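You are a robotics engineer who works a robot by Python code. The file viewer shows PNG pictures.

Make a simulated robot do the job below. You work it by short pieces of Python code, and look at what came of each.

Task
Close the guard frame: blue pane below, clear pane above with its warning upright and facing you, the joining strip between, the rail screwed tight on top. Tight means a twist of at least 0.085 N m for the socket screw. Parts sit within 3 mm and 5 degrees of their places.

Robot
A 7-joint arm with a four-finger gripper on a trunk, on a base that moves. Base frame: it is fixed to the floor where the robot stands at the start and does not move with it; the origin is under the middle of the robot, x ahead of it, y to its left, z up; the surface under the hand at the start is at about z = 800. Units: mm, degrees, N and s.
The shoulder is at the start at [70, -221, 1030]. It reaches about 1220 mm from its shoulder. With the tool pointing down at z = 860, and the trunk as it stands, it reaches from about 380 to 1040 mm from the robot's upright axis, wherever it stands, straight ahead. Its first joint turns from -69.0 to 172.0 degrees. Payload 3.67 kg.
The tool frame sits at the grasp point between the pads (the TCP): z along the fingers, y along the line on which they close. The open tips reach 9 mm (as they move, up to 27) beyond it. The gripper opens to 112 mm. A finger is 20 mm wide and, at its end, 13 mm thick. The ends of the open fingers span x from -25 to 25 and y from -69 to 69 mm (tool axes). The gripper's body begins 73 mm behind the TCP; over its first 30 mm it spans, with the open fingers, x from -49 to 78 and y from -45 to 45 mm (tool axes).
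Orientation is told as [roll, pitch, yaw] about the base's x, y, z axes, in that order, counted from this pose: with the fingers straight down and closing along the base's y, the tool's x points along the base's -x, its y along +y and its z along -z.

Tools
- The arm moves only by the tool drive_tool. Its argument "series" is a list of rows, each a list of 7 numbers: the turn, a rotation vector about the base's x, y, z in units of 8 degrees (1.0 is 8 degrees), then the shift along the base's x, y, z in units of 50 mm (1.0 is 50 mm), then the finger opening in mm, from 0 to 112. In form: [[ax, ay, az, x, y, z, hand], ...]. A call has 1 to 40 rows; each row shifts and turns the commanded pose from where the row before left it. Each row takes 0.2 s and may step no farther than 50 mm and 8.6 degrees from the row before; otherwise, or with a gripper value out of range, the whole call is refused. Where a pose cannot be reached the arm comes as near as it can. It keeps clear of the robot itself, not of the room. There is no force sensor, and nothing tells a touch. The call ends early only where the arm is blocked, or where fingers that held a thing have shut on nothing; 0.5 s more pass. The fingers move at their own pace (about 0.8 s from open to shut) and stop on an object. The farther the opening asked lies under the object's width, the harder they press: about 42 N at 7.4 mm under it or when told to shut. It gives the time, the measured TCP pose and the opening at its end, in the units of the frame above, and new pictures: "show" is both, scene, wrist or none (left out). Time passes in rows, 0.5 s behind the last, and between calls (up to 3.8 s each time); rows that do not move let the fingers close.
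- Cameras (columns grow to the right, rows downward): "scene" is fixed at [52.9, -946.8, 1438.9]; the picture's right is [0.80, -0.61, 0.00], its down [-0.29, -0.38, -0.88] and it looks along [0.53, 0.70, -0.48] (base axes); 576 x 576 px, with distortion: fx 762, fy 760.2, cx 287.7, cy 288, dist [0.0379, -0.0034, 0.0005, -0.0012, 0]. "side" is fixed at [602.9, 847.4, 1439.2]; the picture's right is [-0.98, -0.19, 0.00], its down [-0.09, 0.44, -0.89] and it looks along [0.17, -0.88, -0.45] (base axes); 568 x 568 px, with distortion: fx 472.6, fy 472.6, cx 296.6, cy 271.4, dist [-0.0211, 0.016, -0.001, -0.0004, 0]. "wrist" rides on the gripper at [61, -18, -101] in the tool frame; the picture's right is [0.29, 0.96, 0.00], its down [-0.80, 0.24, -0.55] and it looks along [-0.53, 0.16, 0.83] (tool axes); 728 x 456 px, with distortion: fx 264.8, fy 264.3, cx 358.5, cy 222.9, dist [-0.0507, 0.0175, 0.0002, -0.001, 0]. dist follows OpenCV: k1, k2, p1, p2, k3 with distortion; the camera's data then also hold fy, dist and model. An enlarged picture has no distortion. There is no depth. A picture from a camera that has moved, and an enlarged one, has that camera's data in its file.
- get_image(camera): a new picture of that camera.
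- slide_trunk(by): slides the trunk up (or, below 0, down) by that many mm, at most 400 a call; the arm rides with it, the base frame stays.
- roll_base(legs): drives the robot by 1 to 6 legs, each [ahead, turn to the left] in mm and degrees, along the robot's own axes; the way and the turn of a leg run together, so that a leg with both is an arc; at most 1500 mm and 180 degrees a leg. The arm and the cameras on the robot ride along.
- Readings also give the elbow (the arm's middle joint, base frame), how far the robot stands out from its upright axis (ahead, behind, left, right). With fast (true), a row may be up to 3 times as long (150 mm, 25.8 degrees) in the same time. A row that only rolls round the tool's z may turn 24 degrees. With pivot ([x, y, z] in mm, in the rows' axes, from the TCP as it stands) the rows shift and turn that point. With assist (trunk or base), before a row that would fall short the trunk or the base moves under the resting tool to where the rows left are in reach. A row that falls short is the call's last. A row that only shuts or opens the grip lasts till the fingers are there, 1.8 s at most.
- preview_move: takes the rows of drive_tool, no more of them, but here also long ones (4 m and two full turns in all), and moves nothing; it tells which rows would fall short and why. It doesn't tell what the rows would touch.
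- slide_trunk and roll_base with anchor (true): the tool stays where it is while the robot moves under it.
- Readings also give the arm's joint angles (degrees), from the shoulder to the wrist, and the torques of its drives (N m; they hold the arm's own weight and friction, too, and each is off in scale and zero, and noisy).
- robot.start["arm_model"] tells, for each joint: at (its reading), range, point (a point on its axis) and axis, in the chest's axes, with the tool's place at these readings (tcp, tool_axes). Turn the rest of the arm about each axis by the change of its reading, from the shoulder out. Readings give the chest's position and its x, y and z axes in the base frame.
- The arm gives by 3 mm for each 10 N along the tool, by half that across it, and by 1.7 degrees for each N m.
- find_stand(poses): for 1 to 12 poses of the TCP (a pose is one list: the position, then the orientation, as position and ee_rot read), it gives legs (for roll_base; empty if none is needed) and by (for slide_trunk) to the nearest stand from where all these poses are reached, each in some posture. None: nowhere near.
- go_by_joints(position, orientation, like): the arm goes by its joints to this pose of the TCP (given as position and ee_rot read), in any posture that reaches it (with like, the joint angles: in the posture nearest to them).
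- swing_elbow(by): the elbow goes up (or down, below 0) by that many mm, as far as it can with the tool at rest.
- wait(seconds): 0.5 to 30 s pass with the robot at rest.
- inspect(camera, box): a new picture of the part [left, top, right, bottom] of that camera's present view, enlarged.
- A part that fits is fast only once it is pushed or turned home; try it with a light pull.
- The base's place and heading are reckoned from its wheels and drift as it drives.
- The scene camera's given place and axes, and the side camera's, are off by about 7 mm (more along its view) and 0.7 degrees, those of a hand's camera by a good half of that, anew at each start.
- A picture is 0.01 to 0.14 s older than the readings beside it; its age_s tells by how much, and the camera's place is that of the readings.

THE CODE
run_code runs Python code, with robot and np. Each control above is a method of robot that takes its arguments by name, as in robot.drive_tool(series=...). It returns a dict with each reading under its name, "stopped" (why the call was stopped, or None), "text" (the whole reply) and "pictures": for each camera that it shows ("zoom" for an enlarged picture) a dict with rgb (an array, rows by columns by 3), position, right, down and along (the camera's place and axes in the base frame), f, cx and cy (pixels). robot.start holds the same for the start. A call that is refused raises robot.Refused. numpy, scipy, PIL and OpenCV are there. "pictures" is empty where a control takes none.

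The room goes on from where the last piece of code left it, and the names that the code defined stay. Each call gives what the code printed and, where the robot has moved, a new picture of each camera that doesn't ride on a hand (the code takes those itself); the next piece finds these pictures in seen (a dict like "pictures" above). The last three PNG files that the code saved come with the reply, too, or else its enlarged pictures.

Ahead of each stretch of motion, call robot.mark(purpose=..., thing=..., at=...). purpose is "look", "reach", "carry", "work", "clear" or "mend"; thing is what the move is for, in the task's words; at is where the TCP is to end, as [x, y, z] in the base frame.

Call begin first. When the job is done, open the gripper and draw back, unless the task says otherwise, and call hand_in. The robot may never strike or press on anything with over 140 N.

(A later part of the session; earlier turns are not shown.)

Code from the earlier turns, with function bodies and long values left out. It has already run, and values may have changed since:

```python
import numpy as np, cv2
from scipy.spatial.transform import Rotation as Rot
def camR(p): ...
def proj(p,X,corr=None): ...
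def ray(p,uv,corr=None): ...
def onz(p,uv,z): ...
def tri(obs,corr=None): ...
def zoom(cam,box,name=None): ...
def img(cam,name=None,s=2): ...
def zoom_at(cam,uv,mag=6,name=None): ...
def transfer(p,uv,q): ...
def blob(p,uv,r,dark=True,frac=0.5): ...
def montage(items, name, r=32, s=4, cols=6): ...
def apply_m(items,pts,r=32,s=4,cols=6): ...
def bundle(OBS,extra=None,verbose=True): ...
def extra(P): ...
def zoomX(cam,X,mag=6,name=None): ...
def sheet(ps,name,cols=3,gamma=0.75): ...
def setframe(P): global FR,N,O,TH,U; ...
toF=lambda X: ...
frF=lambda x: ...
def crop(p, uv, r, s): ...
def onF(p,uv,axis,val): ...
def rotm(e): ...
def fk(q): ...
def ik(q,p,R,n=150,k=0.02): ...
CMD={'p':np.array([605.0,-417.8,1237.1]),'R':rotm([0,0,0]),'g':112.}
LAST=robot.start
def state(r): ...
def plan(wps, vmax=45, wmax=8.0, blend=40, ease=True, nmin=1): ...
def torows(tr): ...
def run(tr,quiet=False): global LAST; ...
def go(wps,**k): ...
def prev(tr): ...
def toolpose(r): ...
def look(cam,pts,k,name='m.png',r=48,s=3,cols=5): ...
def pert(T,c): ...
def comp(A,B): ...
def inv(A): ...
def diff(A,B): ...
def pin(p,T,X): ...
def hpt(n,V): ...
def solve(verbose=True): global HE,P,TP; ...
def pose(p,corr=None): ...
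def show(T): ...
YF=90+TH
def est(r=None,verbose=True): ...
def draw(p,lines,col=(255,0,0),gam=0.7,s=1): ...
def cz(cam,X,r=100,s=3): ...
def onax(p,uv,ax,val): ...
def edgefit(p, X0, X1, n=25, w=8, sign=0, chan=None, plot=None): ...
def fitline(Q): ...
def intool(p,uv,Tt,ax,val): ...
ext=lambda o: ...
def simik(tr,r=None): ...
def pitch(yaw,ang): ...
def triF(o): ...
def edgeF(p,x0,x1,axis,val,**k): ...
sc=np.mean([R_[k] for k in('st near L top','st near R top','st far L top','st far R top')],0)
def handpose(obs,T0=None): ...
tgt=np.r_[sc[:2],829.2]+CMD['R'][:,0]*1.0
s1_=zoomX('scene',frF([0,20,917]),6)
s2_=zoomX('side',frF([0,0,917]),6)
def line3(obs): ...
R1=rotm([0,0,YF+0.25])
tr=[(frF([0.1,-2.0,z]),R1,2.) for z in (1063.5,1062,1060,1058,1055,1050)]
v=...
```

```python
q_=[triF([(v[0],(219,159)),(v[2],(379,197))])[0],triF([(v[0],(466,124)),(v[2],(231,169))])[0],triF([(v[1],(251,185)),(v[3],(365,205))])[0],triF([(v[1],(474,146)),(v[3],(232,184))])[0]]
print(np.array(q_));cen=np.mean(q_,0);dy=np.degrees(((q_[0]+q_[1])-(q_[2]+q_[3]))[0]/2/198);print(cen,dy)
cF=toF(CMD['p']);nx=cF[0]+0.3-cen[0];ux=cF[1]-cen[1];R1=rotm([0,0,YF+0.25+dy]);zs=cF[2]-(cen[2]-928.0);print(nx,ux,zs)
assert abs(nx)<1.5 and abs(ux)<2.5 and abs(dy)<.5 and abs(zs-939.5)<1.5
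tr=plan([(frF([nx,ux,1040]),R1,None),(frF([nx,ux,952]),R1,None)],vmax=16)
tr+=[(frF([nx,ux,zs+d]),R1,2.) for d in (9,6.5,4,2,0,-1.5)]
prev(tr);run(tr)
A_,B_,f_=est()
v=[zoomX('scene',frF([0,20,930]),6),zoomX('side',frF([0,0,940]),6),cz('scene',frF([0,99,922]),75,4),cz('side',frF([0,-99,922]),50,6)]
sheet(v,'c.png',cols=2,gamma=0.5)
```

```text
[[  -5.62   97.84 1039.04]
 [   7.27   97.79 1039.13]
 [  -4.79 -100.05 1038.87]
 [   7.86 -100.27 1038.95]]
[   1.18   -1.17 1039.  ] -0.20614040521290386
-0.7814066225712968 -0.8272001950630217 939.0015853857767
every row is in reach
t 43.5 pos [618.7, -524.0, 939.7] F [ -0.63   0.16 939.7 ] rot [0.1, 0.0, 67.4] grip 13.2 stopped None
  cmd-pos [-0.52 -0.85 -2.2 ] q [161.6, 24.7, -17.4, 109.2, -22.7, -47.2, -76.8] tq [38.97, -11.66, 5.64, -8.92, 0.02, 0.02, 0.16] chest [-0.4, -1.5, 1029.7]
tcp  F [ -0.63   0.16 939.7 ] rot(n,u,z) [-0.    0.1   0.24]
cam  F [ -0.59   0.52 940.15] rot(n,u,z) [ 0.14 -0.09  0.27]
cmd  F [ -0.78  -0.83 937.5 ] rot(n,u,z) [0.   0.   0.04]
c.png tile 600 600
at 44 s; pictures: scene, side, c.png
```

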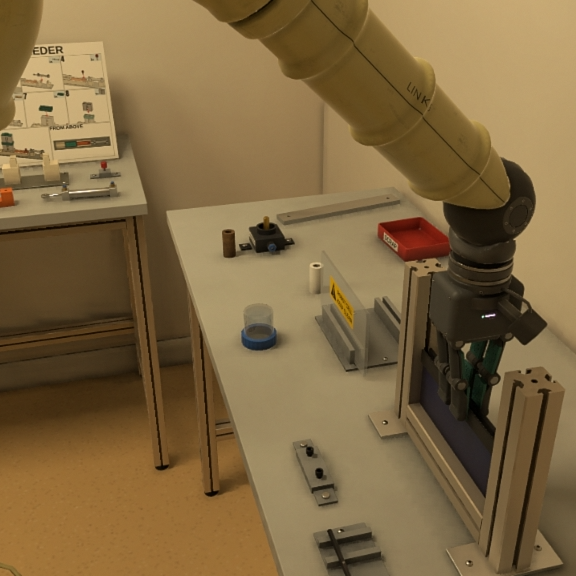

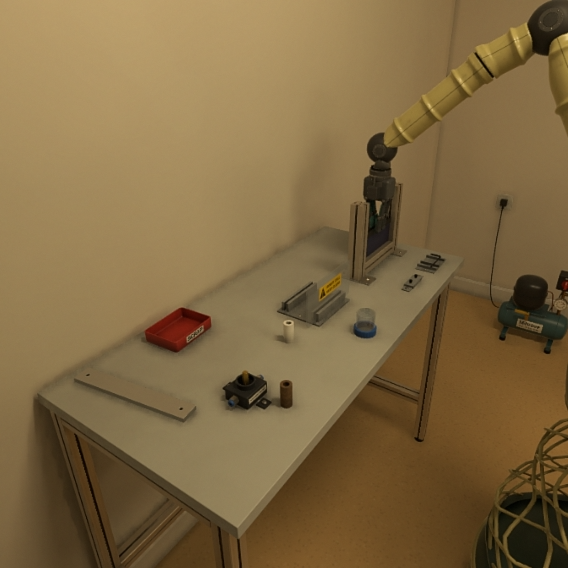

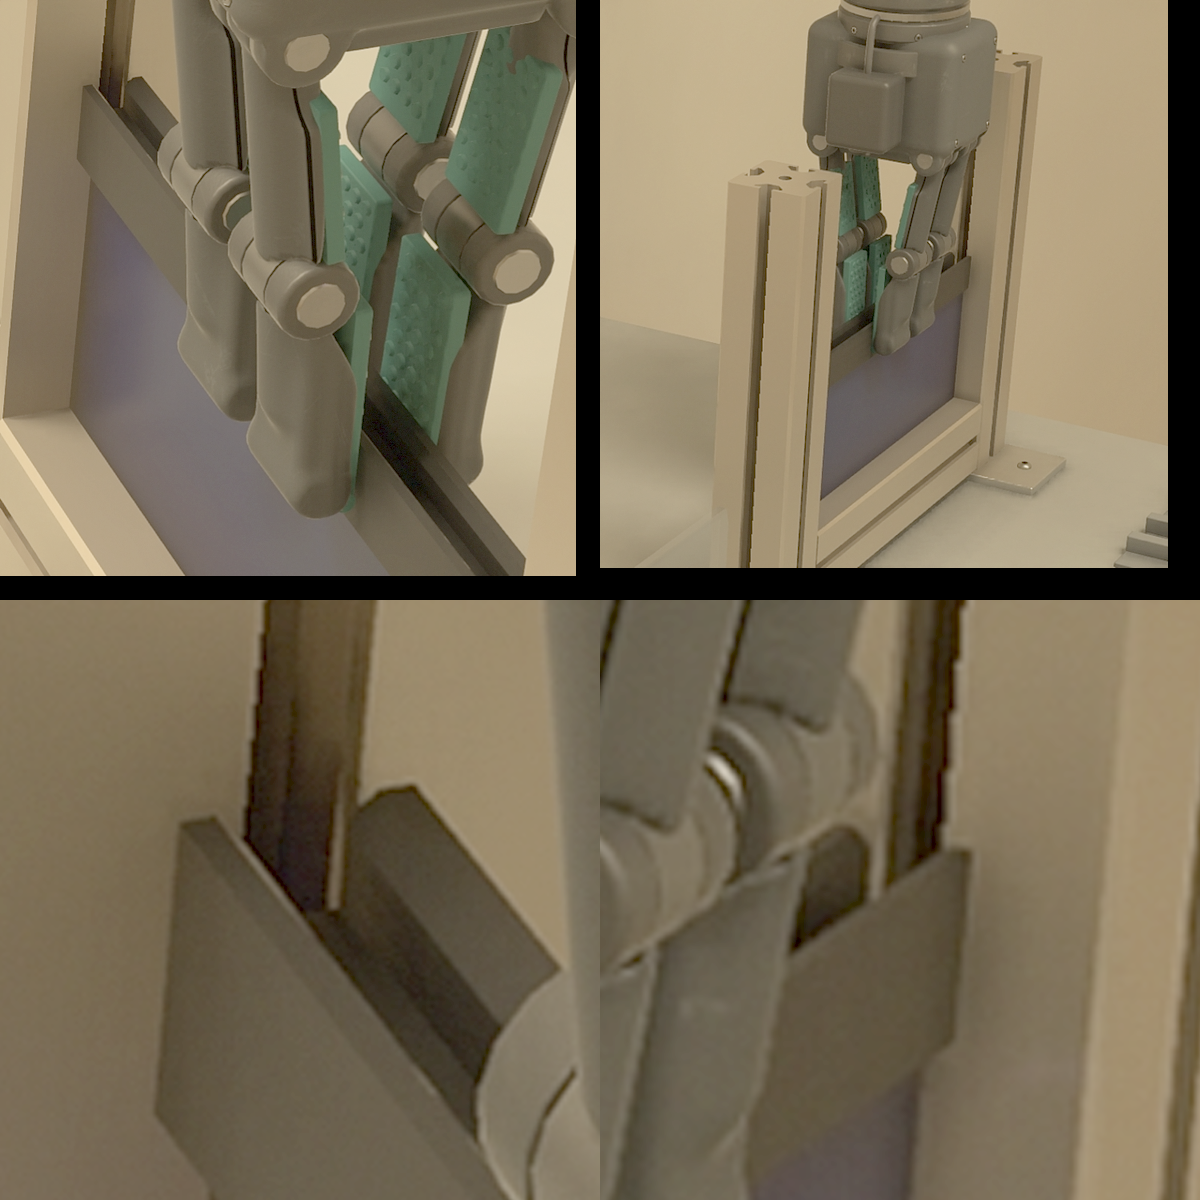

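```python
qa,qb=onF(v[2],(181,225),1,99),onF(v[3],(373,251),1,-99);print(qa,qb)
assert abs(qa[2]-928)<1.2 and abs(qb[2]-928)<1.2
robot.mark(purpose='clear',thing='joining strip',at=frF([0,0,1080]).tolist())
c0=dict(CMD);tr=[(frF([nx,ux,zs]),R1,2.),(frF([nx,ux,zs]),R1,30.)];CMD.update(p=tr[-1][0],g=30.)
tr+=plan([(frF([-1,0,1085]),None,30),(frF([-25,290,1085]),[0,0,YF],30),(frF([-29.6,329.6,1000]),None,30),(frF([-29.6,329.6,900]),None,22)],vmax=42,blend=35);CMD.update(c0)
for t in tr: print(toF(t[0]).round(0),end=' ')
prev(tr)
k=6
run(tr[:2])
robot.mark(purpose='reach',thing='clear pane',at=frF([-29.6,329.6,900]).tolist())
run(tr[2:])
A_,B_,f_=est()
img('wrist','w.png')
v=[zoomX('scene',frF([0,20,930]),6),zoomX('side',frF([0,0,940]),6),zoomX('scene',frF([-30,330,890]),6),zoomX('side',frF([-30,330,890]),6)]
sheet(v,'c.png',cols=2,gamma=0.6)
```

```text
[ -7.08  99.   927.84] [ -6.43 -99.   927.86]
[ -1.  -1. 939.] [ -1.  -1. 939.] [ -1.  -1. 955.] [ -1.  -1. 988.] [  -1.   -0. 1029.] [  -1.    3. 1067.] [  -3.   27. 1084.] [  -7.   67. 1085.] [ -10.  108. 1085.] [ -13.  148. 1085.] [ -17.  189. 1085.] [ -20.  230. 1085.] [ -23.  270. 1083.] [ -26.  298. 1064.] [ -28.  316. 1028.] [-29. 328. 990.] [-30. 330. 949.] [-30. 330. 916.] [-30. 330. 900.] every row is in reach
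t 44.2 pos [617.7, -524.3, 939.7] F [ -1.44  -0.51 939.7 ] rot [0.0, -0.2, 67.2] grip 30.1 stopped None
  cmd-pos [ 0.48 -0.55 -0.7 ] q [161.6, 24.6, -17.4, 109.2, -22.5, -47.2, -76.5] tq [39.52, -15.25, 4.73, -9.54, 0.0, 0.15, 0.19] chest [-0.3, -1.4, 1029.6]
t 48.1 pos [721.2, -207.9, 901.7] F [-28.87 331.26 901.7 ] rot [0.3, -0.1, 67.1] grip 23.1 stopped None
  cmd-pos [-1.31 -1.24 -1.7 ] q [148.5, 3.0, 4.0, 106.4, -6.8, -42.7, -60.2] tq [52.67, 1.8, 2.9, -9.99, 0.05, 0.18, 0.14] chest [-0.5, -1.1, 1029.6]
tcp  F [-28.87 331.26 901.7 ] rot(n,u,z) [ 0.1   0.3  -0.06]
cam  F [-29.22 330.73 903.13] rot(n,u,z) [-0.05  0.18 -0.07]
cmd  F [-29.6 329.6 900. ] rot(n,u,z) [0. 0. 0.]
c.png tile 600 600
at 48 s; pictures: scene, side, w.png, c.png
```

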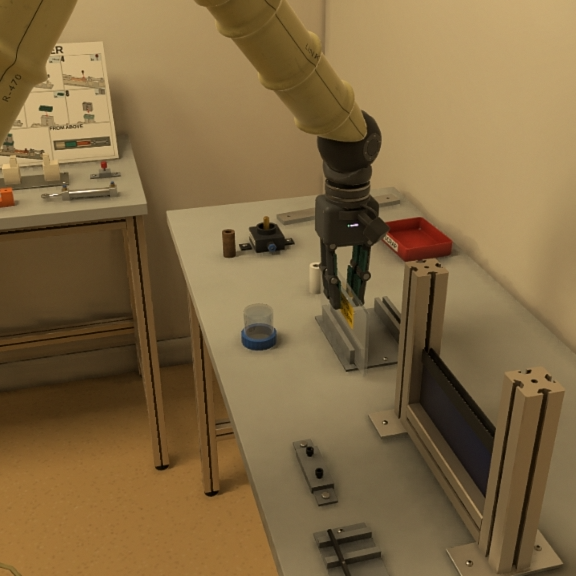

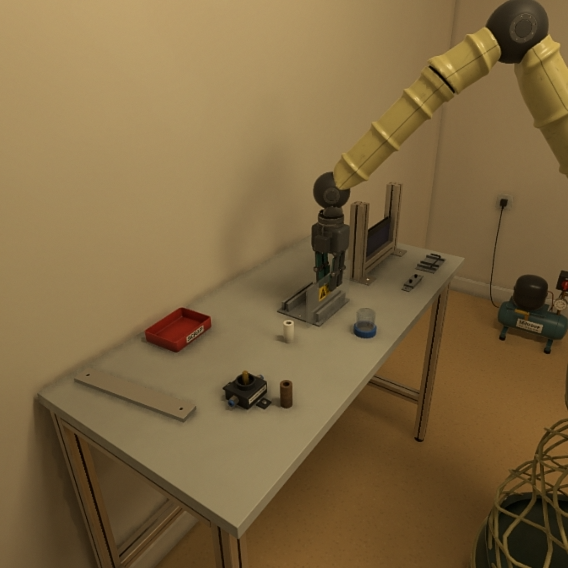

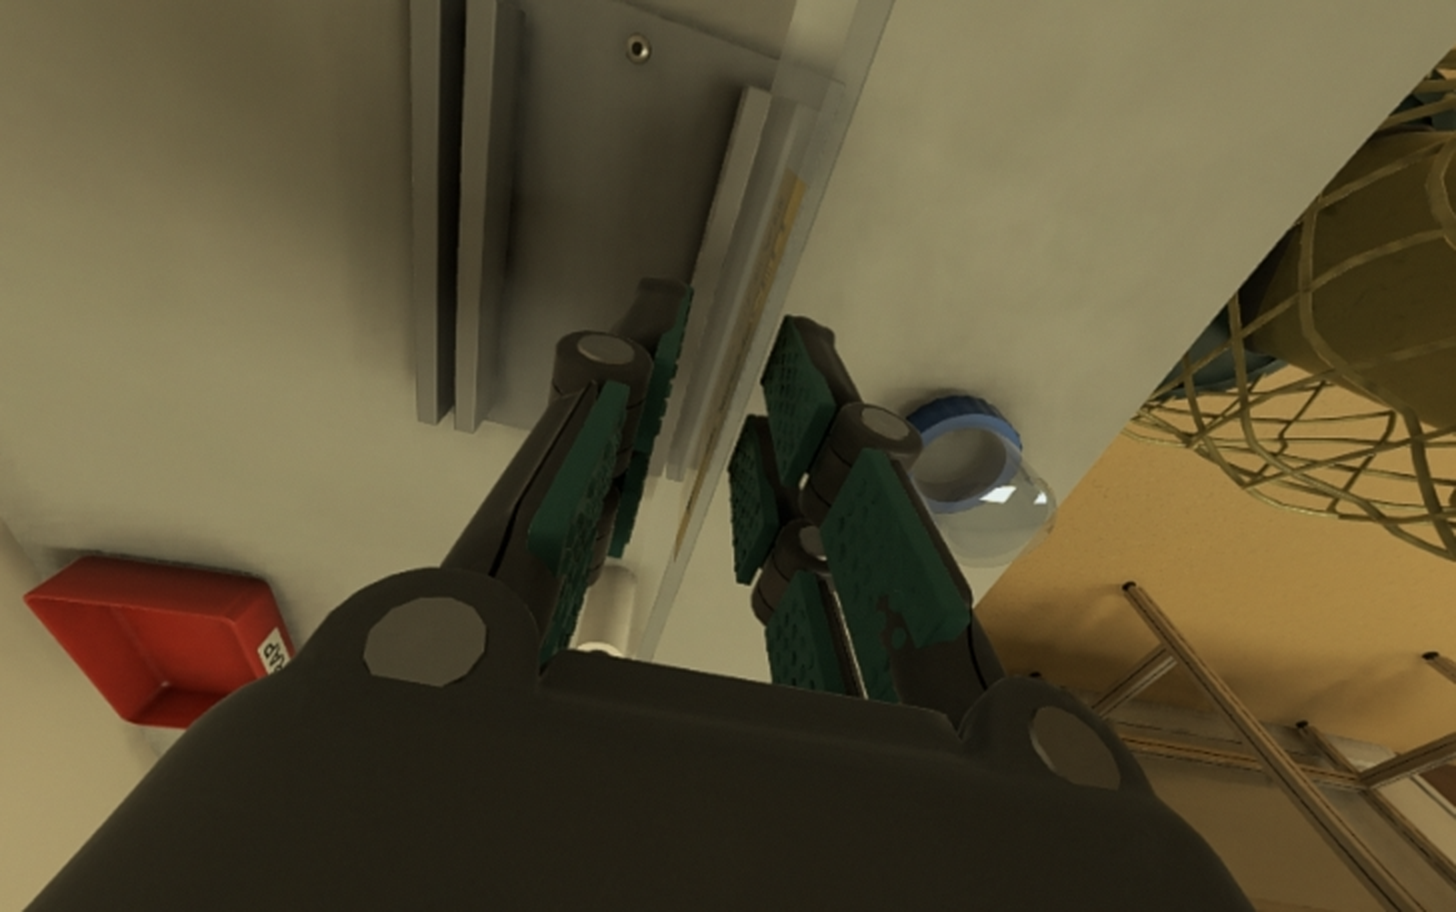

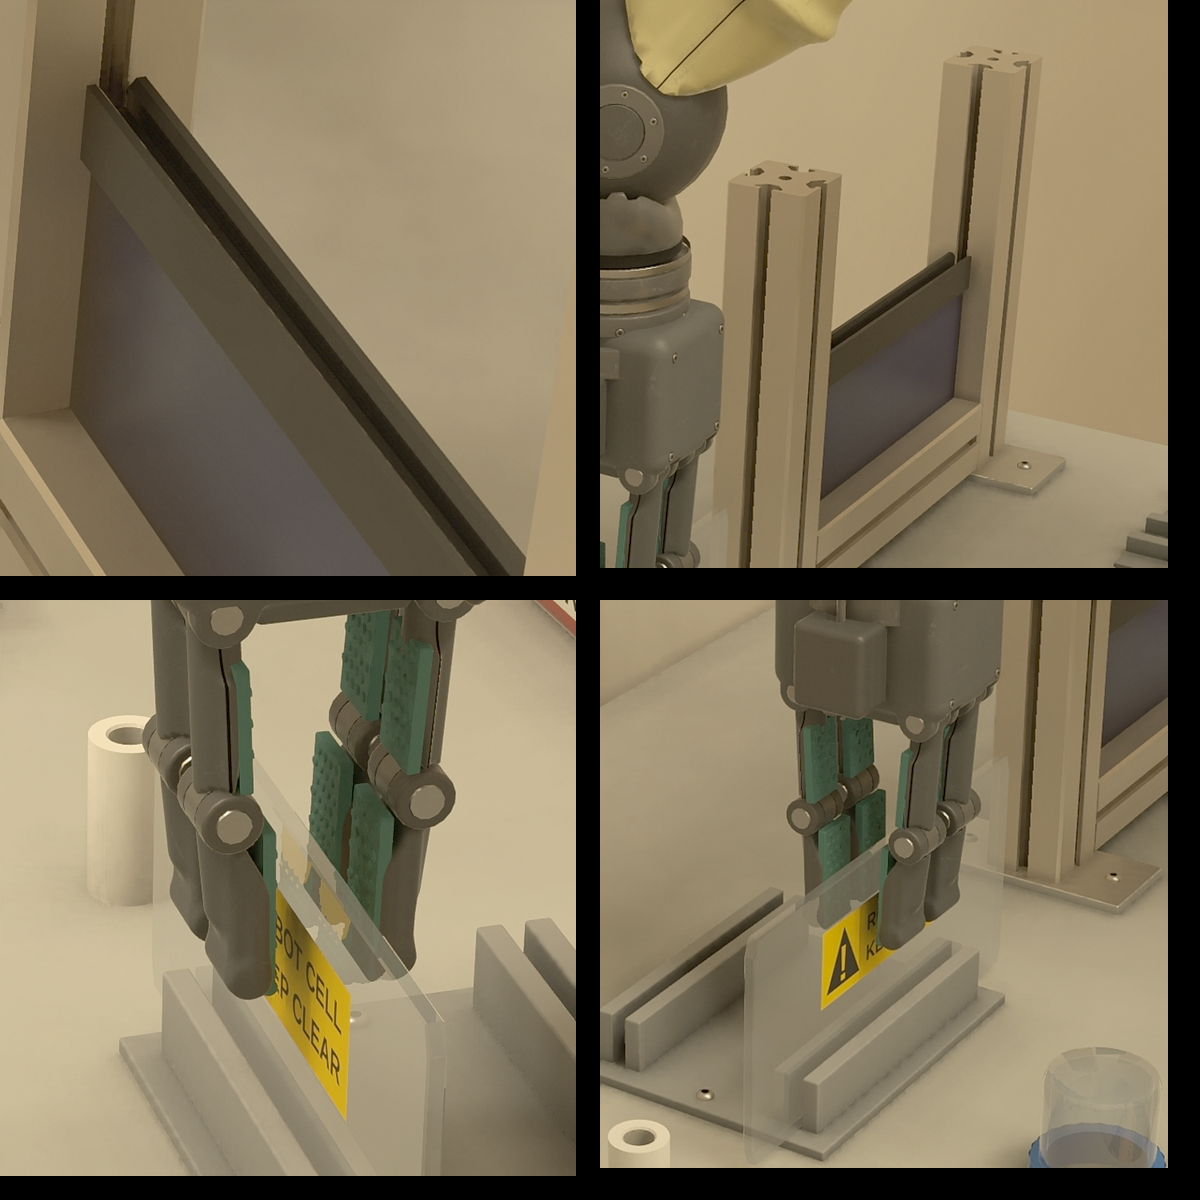

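```python
p0=frF([-30.0,329.5,900]);R1=CMD['R']
tr=[(p0,R1,14.),(p0,R1,0.),(p0,R1,0.),(p0+[0,0,4],R1,0.),(p0+[0,0,12],R1,0.)]
run(tr)
def label(cam='scene'):
    z=zoomX(cam,frF([-30,300,toF(CMD['p'])[2]-30]),6);im=z['rgb'].astype(int)
    m=(im[...,0]>140)&(im[...,2]<45);yy,xx=np.nonzero(m);return m.sum(),xx.mean(),yy.mean(),yy.max()
print(label())
r=robot.wait(seconds=1.5);state(r)
print(label())
```

```text
t 50.0 pos [720.3, -208.5, 914.0] F [-29.47 330.35 914.  ] rot [0.3, -0.1, 67.1] grip 5.1 stopped None
  cmd-pos [-0.82 -0.58 -2.  ] q [149.4, 3.1, 4.1, 106.3, -6.8, -43.7, -60.2] tq [52.07, 1.61, 2.34, -11.22, 0.04, -0.14, 0.05] chest [-0.3, -1.2, 1029.6]
(np.int64(5518), np.float64(280.70514679231604), np.float64(292.13338166002177), np.int64(386))
t 51.5 pos [720.5, -208.5, 913.5] F [-29.29 330.43 913.5 ] rot [0.3, -0.1, 67.1] grip 5.1 stopped None
  cmd-pos [-1.02 -0.58 -1.5 ] q [149.4, 3.1, 4.1, 106.3, -6.8, -43.7, -60.2] tq [52.72, 0.77, 1.73, -10.23, 0.16, 0.04, 0.14] chest [-0.1, -1.2, 1029.6]
(np.int64(5519), np.float64(281.7825693060337), np.float64(293.341909766262), np.int64(387))
at 52 s; pictures: scene, side, 258_zoom.png, 261_zoom.png
```

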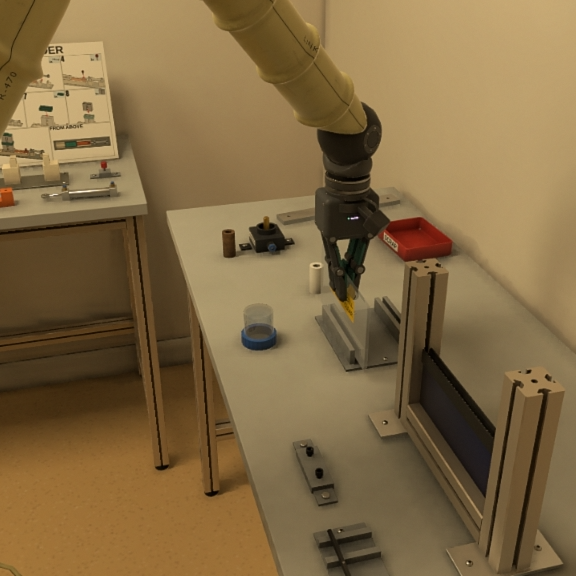

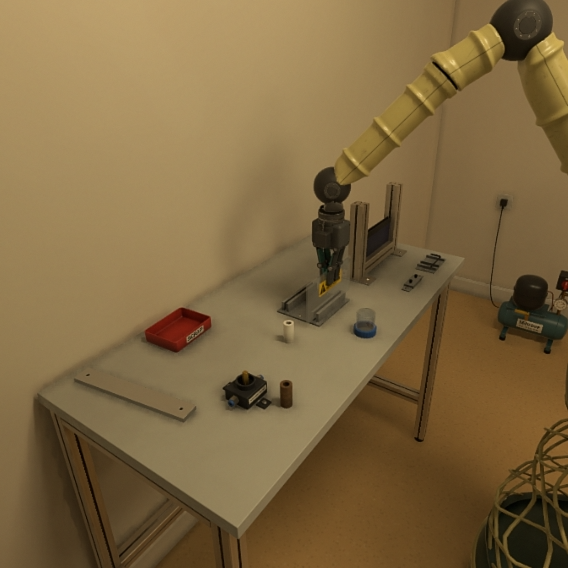

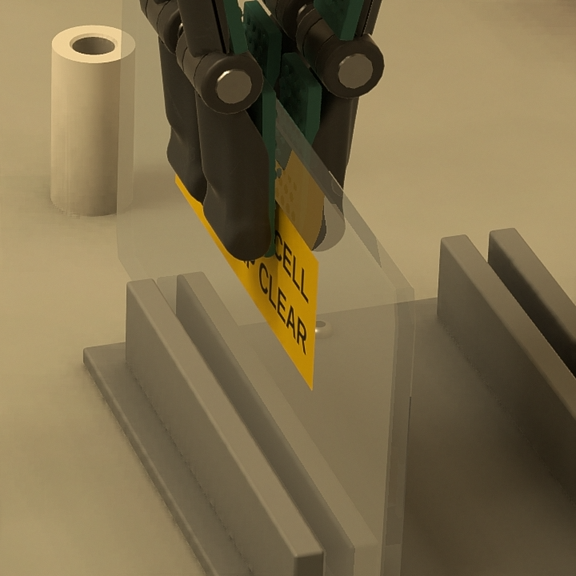

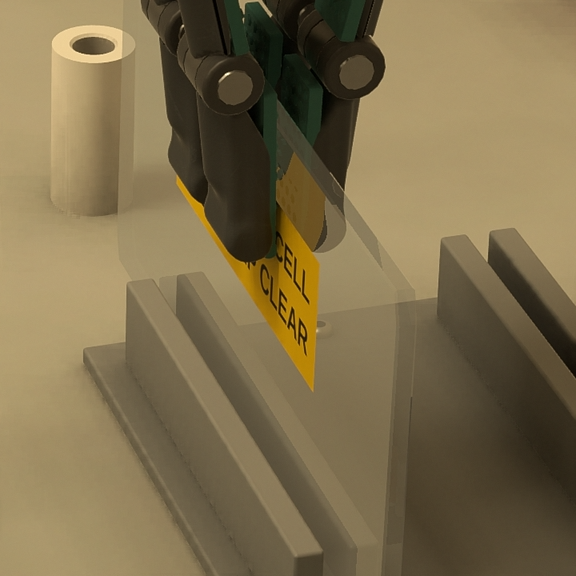

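```python
robot.mark(purpose='carry',thing='clear pane',at=frF([0,0,1018]).tolist())
tr=plan([(frF([-30,329.5,960]),None,None),(frF([-15,275,1152]),None,None),(frF([-0.5,-0.8,1152]),None,None),(frF([-0.5,-0.8,1132]),None,None)],vmax=28,blend=25)
tr.append(tr[-1])
prev(tr);run(tr)
A_,B_,f_=est()
v=[cz('scene',frF([0,104,1036]),75,4),cz('scene',frF([0,-104,1036]),100,3),cz('side',frF([0,104,1036]),50,6),cz('side',frF([0,-104,1036]),50,6)]
sheet(v,'c.png',cols=2,gamma=0.9)
v2=[cz('scene',frF([0,104,1140]),50,6),cz('scene',frF([0,-104,1140]),100,3),cz('side',frF([0,104,1140]),50,6),cz('side',frF([0,-104,1140]),50,6)]
sheet(v2,'d.png',cols=2,gamma=0.9)
```

```text
every row is in reach
t 56.6 pos [617.8, -522.6, 1133.4] F [  -2.01    1.1  1133.4 ] rot [0.3, -0.1, 67.1] grip 5.1 stopped None
  cmd-pos [ 0.65 -2.33 -1.4 ] q [169.1, 13.2, -22.4, 98.9, -8.5, -66.3, -88.3] tq [36.03, -11.67, 3.64, -13.5, 0.11, 0.03, 0.0] chest [-0.2, -1.4, 1029.5]
tcp  F [  -2.01    1.1  1133.4 ] rot(n,u,z) [ 0.1   0.3  -0.06]
cam  F [  -0.21   -0.21 1134.98] rot(n,u,z) [ 0.04  0.32 -0.02]
cmd  F [  -0.5   -0.8 1132. ] rot(n,u,z) [0. 0. 0.]
c.png tile 600 600
d.png tile 600 600
at 57 s; pictures: scene, side, c.png, d.png
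```

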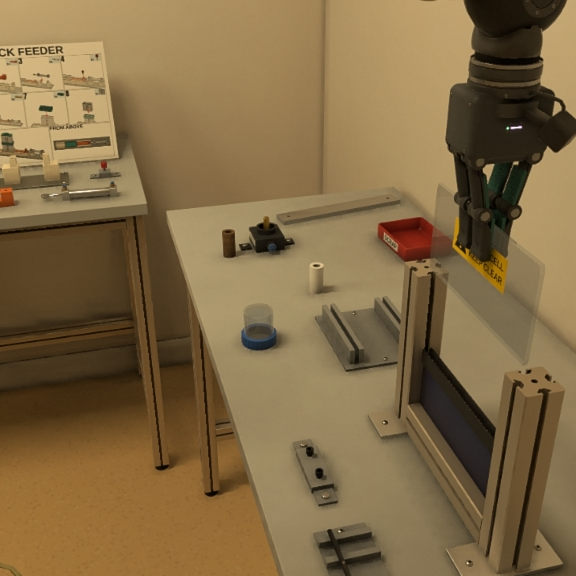

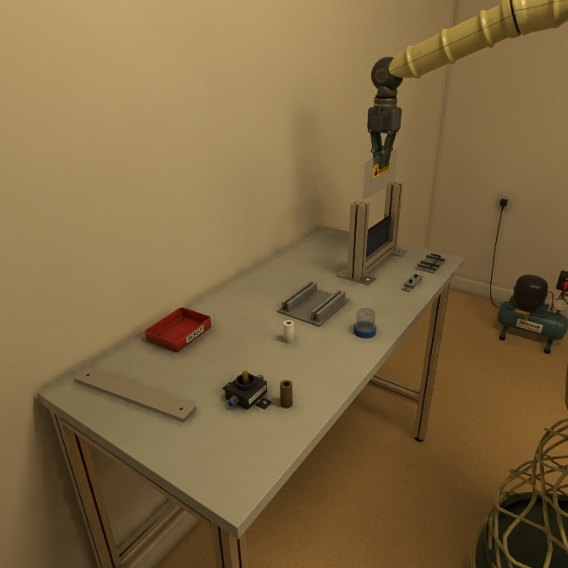

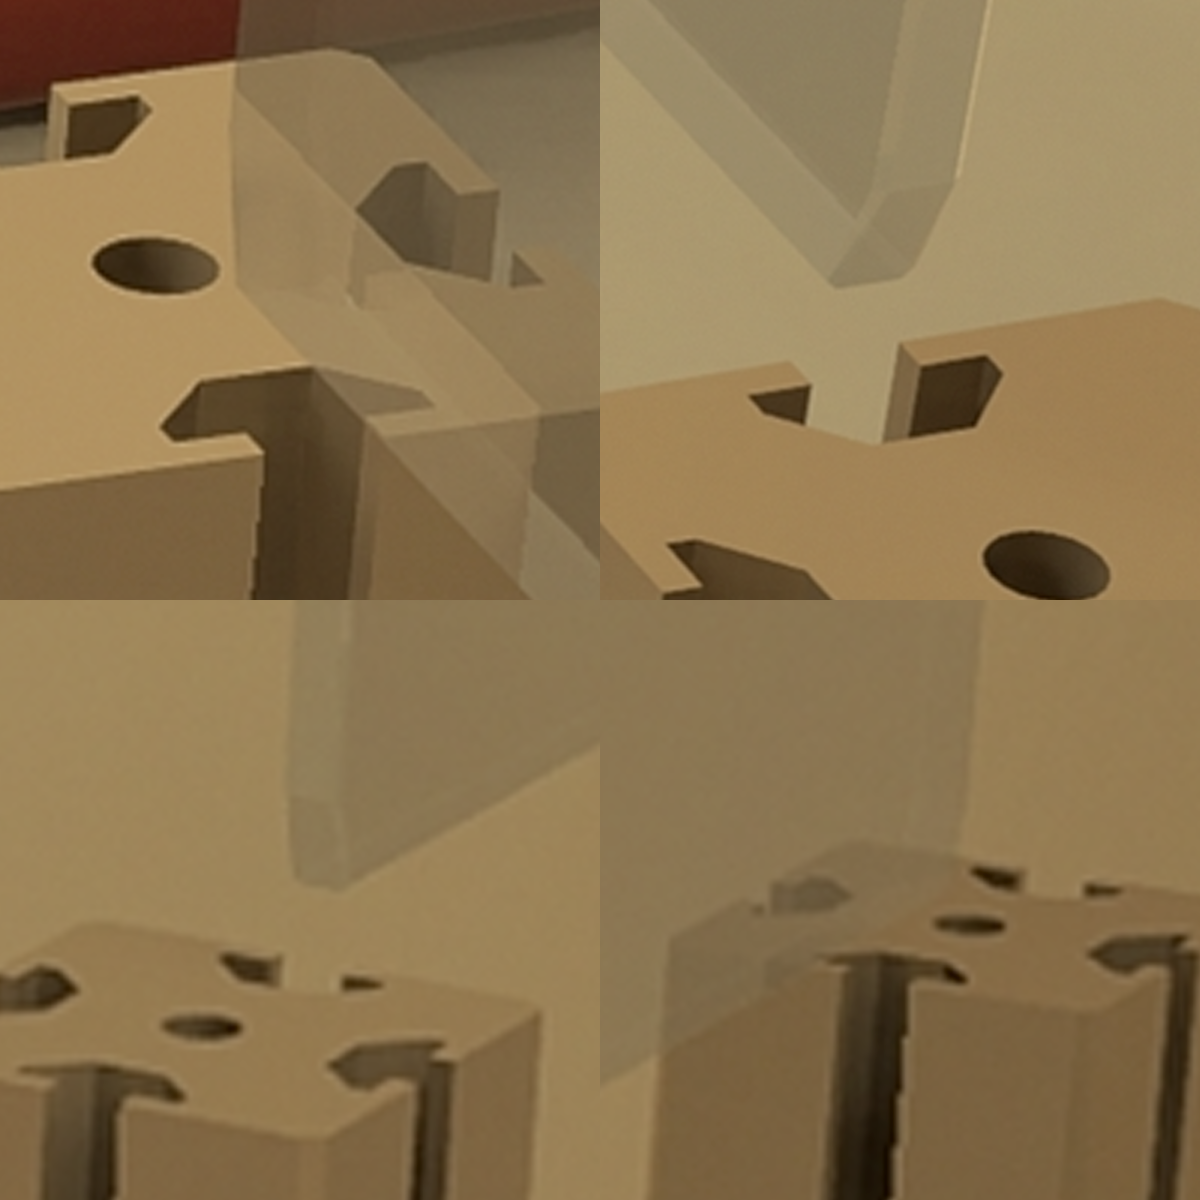

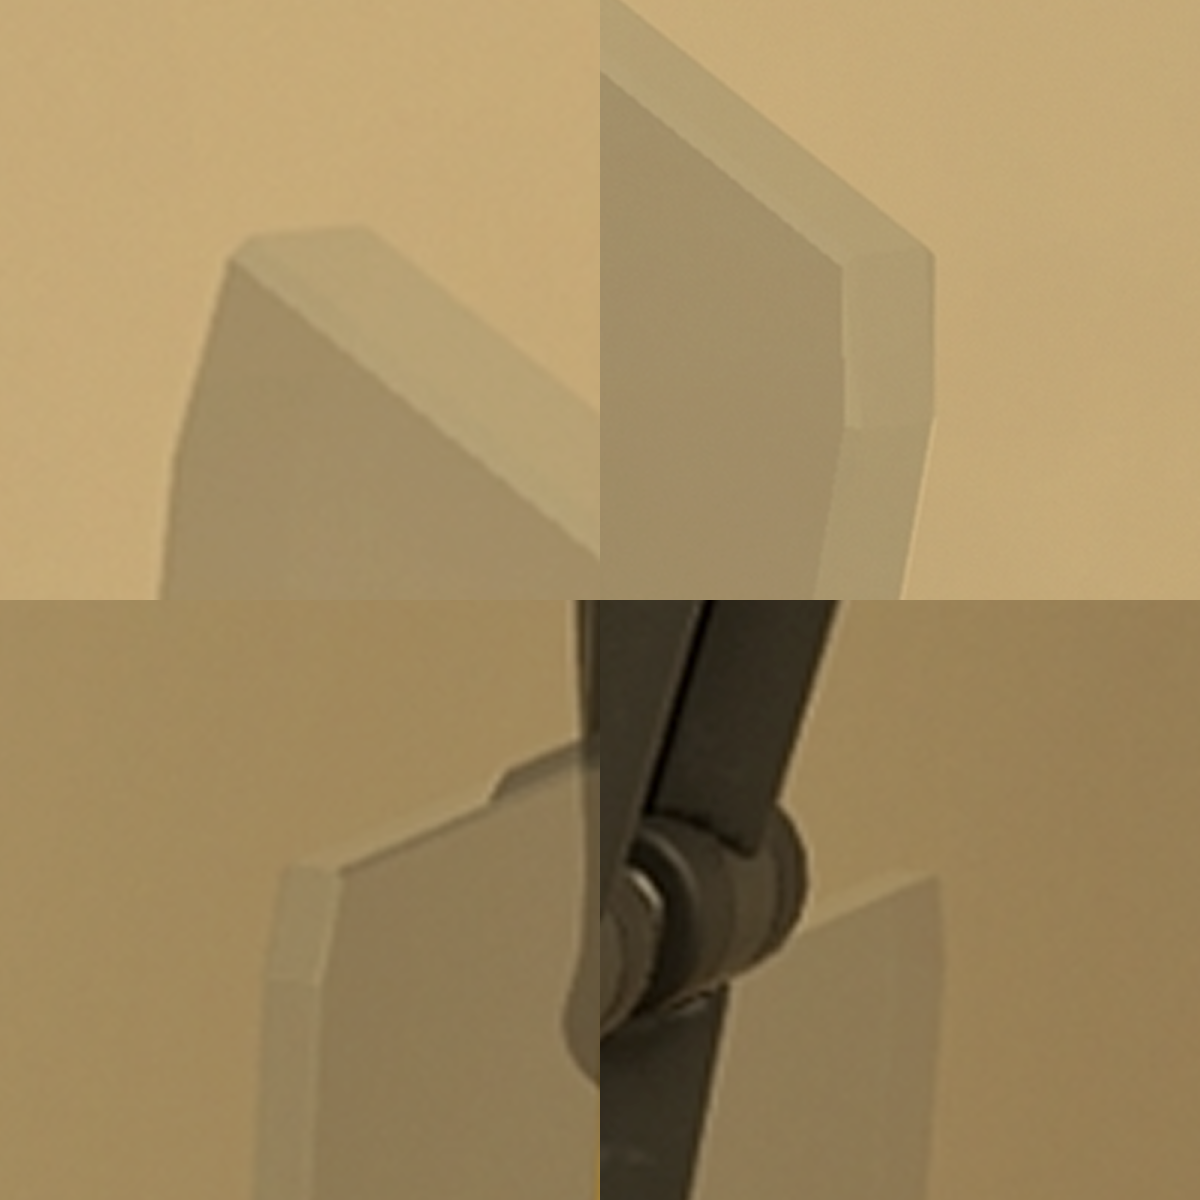

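```python
print('A bottom front',triF([(v[0],(238,288)),(v[2],(343,292))]))
print('B bottom front',onF(v[1],(237,289),2,1037),onF(v[1],(302,279),2,1037),onF(v[1],(237,289),1,-103.3))
print('A top front face',triF([(v2[0],(229,260)),(v2[2],(341,275))]),'back',triF([(v2[0],(364,224)),(v2[2],(291,261))]))
print('B top front face',triF([(v2[1],(243,266)),(v2[3],(338,276))]),'back',triF([(v2[1],(322,246)),(v2[3],(292,268))]))
```

```text
A bottom front (array([  -3.5 ,  103.78, 1037.22]), array([0.03, 0.03]))
B bottom front [  -3.51 -103.49 1037.  ] [   0.2  -103.58 1037.  ] [  -3.38 -103.3  1036.85]
A top front face (array([  -2.89,  103.13, 1142.  ]), array([0.09, 0.09])) back (array([   1.41,  103.07, 1142.61]), array([0.05, 0.05]))
B top front face (array([  -3.32, -103.85, 1142.32]), array([0.1, 0.1])) back (array([   0.88, -103.73, 1142.65]), array([0.03, 0.03]))
at 57 s; pictures: none, as the robot has not moved
```

```python
def rF(n_,u_,z_,R=None): return Rot.from_rotvec(FR@np.radians([n_,u_,z_])).as_matrix()@(CMD['R'] if R is None else R)
R1=rF(-0.05,-0.45,0.05)
run([(frF([0.25,-0.7,z]),R1,0.) for z in (1130,1128,1127)])
A_,B_,f_=est()
v=[cz('scene',frF([0,104,1036]),75,4),cz('scene',frF([0,-104,1036]),100,3),cz('side',frF([0,104,1036]),50,6),cz('side',frF([0,-104,1036]),50,6)]
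sheet(v,'c.png',cols=2,gamma=0.9)
```

```text
t 57.2 pos [618.4, -524.9, 1128.3] F [  -0.56   -0.79 1128.3 ] rot [-0.2, 0.1, 67.1] grip 5.1 stopped None
  cmd-pos [ 0.78 -0.23 -1.3 ] q [169.0, 13.3, -22.5, 99.3, -8.7, -65.3, -88.2] tq [35.53, -11.55, 2.9, -13.52, -0.02, 0.07, 0.0] chest [-0.1, -1.6, 1029.5]
tcp  F [  -0.56   -0.79 1128.3 ] rot(n,u,z) [-0.1  -0.2  -0.06]
cam  F [   0.09   -1.41 1128.04] rot(n,u,z) [-0.13 -0.19 -0.01]
cmd  F [   0.25   -0.7  1127.  ] rot(n,u,z) [-0.05 -0.45  0.05]
c.png tile 600 600
at 57 s; pictures: scene, side, c.png
```

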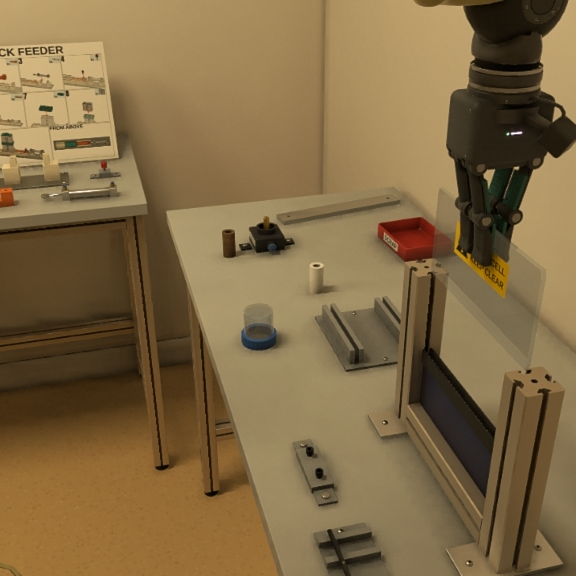

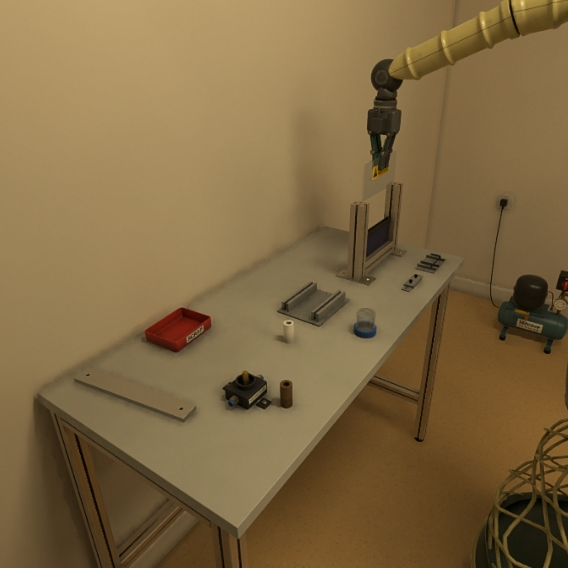

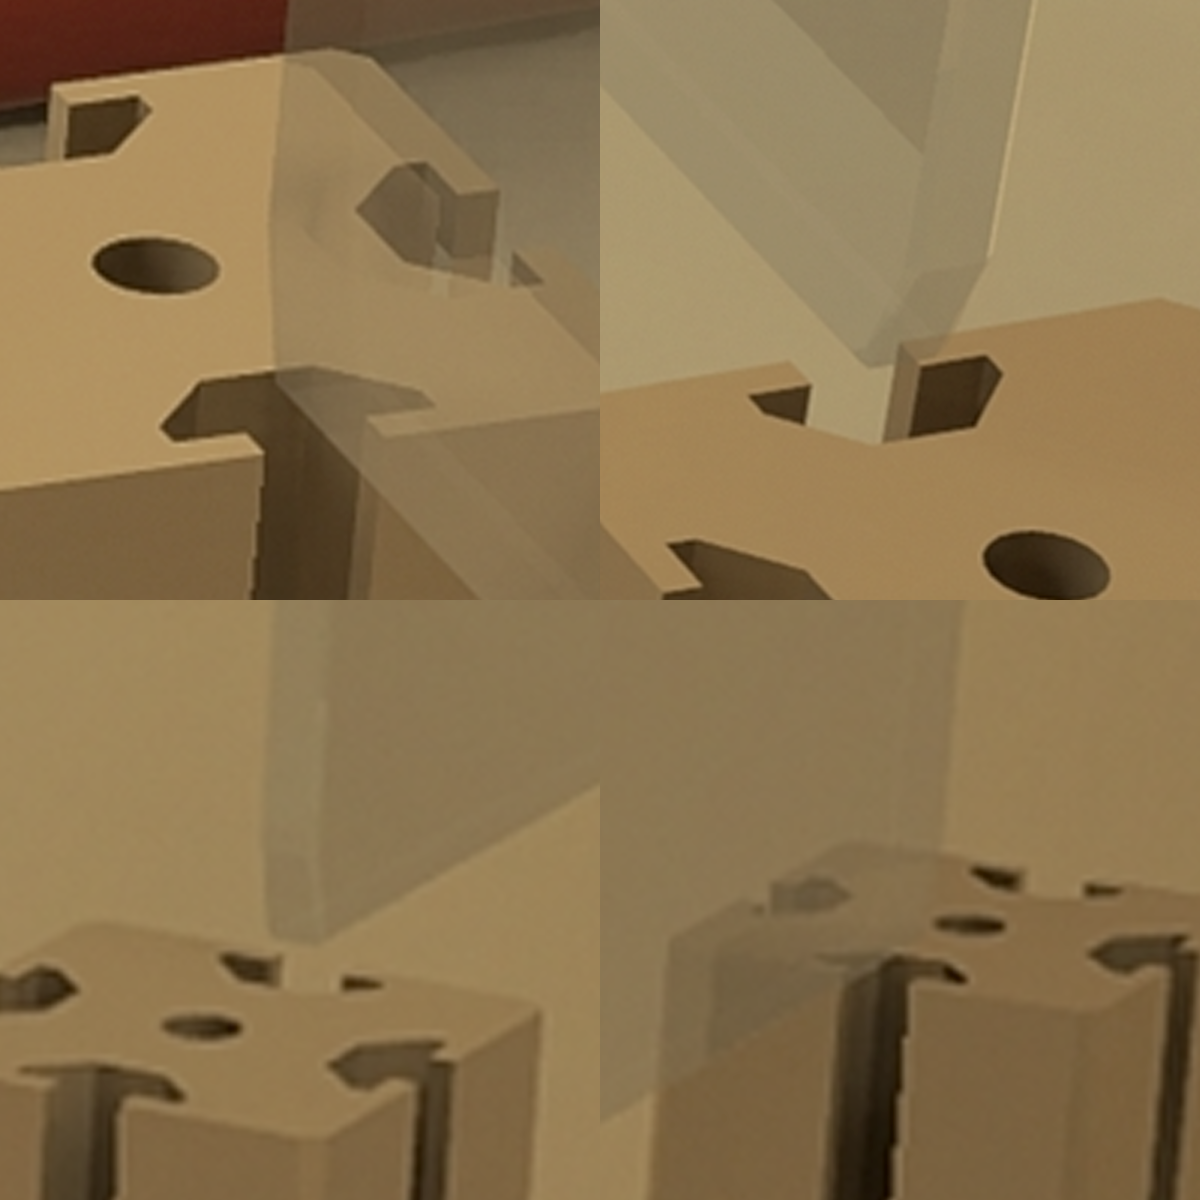

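```python
qa=triF([(v[0],(276,379)),(v[2],(318,346))])[0];qb=onF(v[1],(269,367),2,qa[2]);print(qa,qb)
en=(qa[0]+qb[0])/2+1.88;eu=(qa[1]+qb[1])/2;print(en,eu)
assert abs(en)<0.9 and abs(eu)<2
nx=0.25-en*0.7;ux=-0.7-eu*0.6
run([(frF([nx,ux,z]),R1,0.) for z in (1126,1124.5,1123,1120,1116,1111)])
A_,B_,f_=est()
v=[cz('scene',frF([0,104,1026]),75,4),cz('scene',frF([0,-104,1030]),100,3),cz('side',frF([0,104,1030]),50,6),cz('side',frF([0,-104,1026]),50,6)]
sheet(v,'c.png',cols=2,gamma=0.9)
```

```text
[  -1.35  103.1  1032.29] [  -1.42 -104.36 1032.29]
0.4957769275508035 -0.6269969904823682
t 58.9 pos [618.8, -523.6, 1111.9] F [  -0.7     0.56 1111.9 ] rot [-0.2, 0.1, 67.1] grip 5.1 stopped None
  cmd-pos [ 0.21 -1.05 -0.9 ] q [168.4, 13.6, -22.4, 100.6, -8.9, -63.4, -88.0] tq [34.96, -10.79, 3.17, -13.8, 0.07, 0.19, -0.02] chest [-0.1, -1.4, 1029.5]
tcp  F [  -0.7     0.56 1111.9 ] rot(n,u,z) [-0.1  -0.2  -0.06]
cam  F [  -1.42    0.48 1111.9 ] rot(n,u,z) [-0.14 -0.27 -0.02]
cmd  F [  -0.1    -0.32 1111.  ] rot(n,u,z) [-0.05 -0.45  0.05]
c.png tile 600 600
at 59 s; pictures: scene, side, c.png
```

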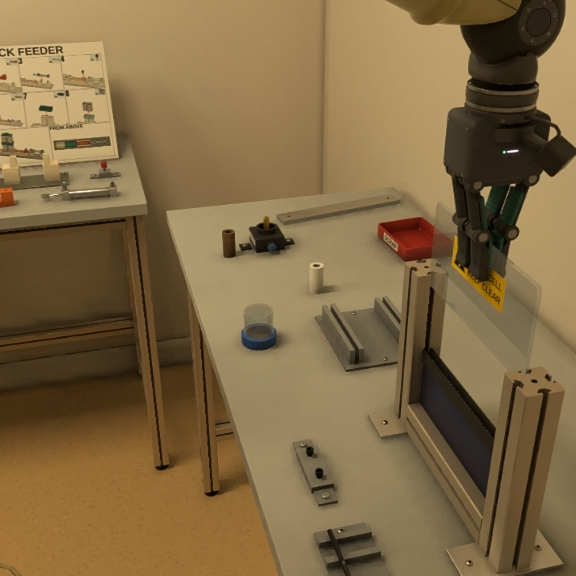

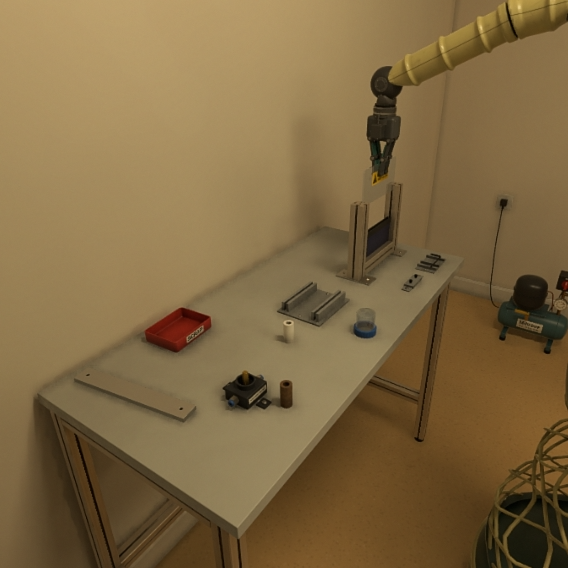

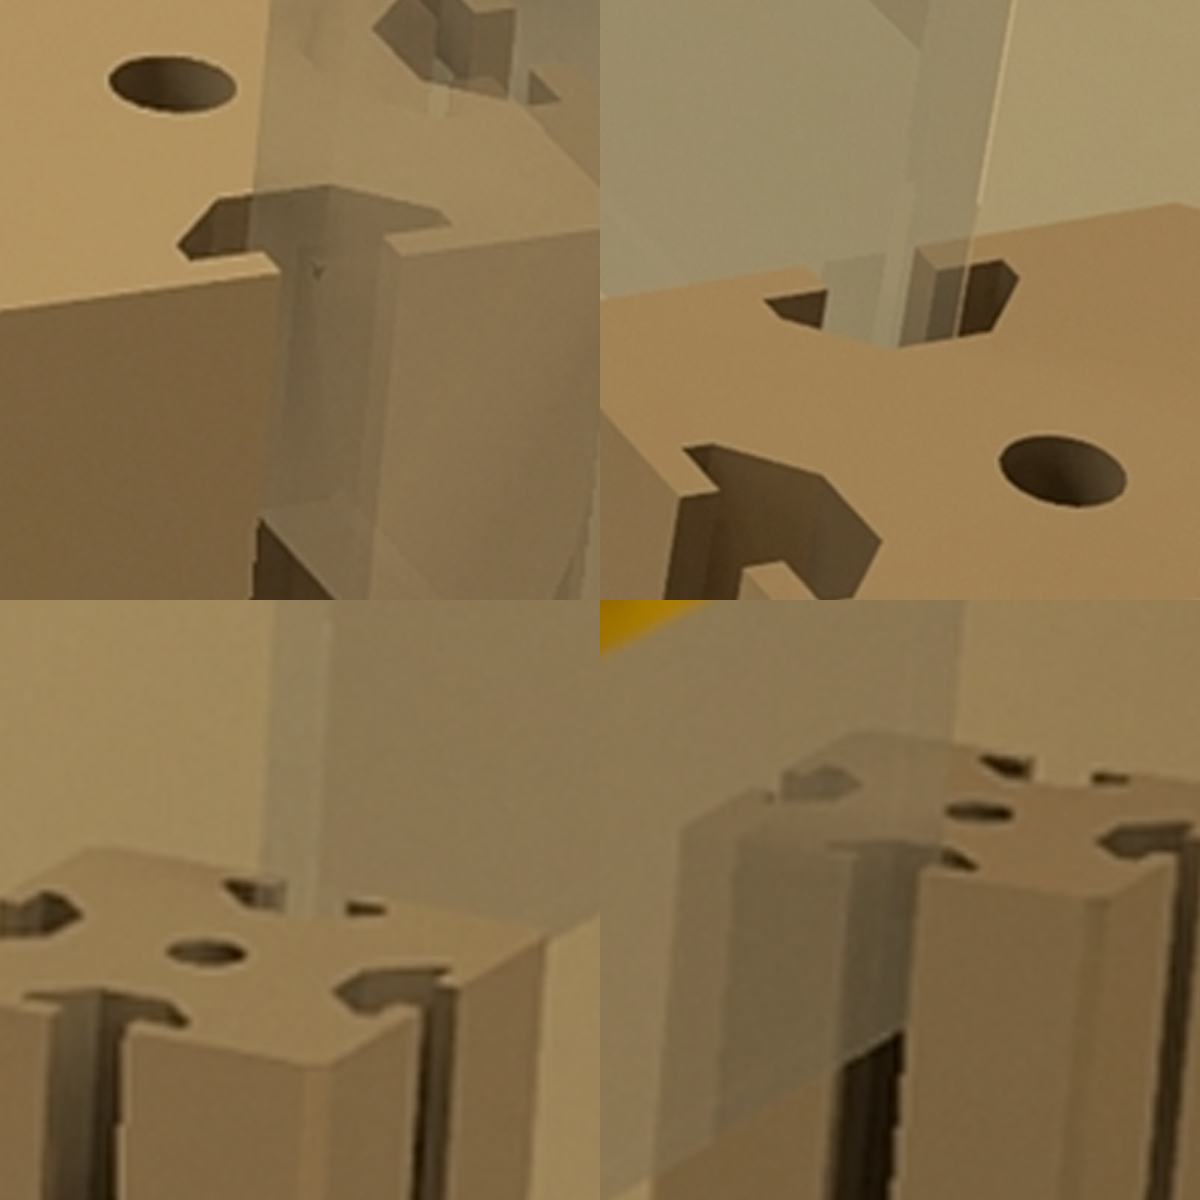

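```python
tr=plan([(frF([nx,ux,1027]),R1,None)],vmax=15)
tr+=[(frF([nx,ux,z]),R1,0.) for z in (1023.5,1020.5,1017.5,1015.5,1014)]
run(tr)
A_,B_,f_=est()
v=[cz('scene',frF([0,104,1026]),75,4),cz('side',frF([0,-104,1026]),50,6),zoomX('scene',frF([0,20,930]),6),zoomX('side',frF([0,0,940]),6)]
sheet(v,'c.png',cols=2,gamma=0.7)
```

```text
t 61.8 pos [618.3, -524.3, 1017.2] F [  -0.89   -0.28 1017.2 ] rot [-0.3, 0.0, 67.1] grip 5.1 stopped None
  cmd-pos [ 0.71 -0.35 -3.2 ] q [163.9, 15.6, -22.6, 106.2, -9.6, -52.9, -87.4] tq [34.29, -10.99, 3.06, -10.4, -0.12, 0.0, 0.09] chest [-0.6, -1.1, 1029.6]
tcp  F [  -0.89   -0.28 1017.2 ] rot(n,u,z) [-0.   -0.3  -0.06]
cam  F [  -0.59    1.74 1018.56] rot(n,u,z) [-0.04 -0.43 -0.14]
cmd  F [  -0.1    -0.32 1014.  ] rot(n,u,z) [-0.05 -0.45  0.05]
c.png tile 600 600
at 62 s; pictures: scene, side, c.png
```

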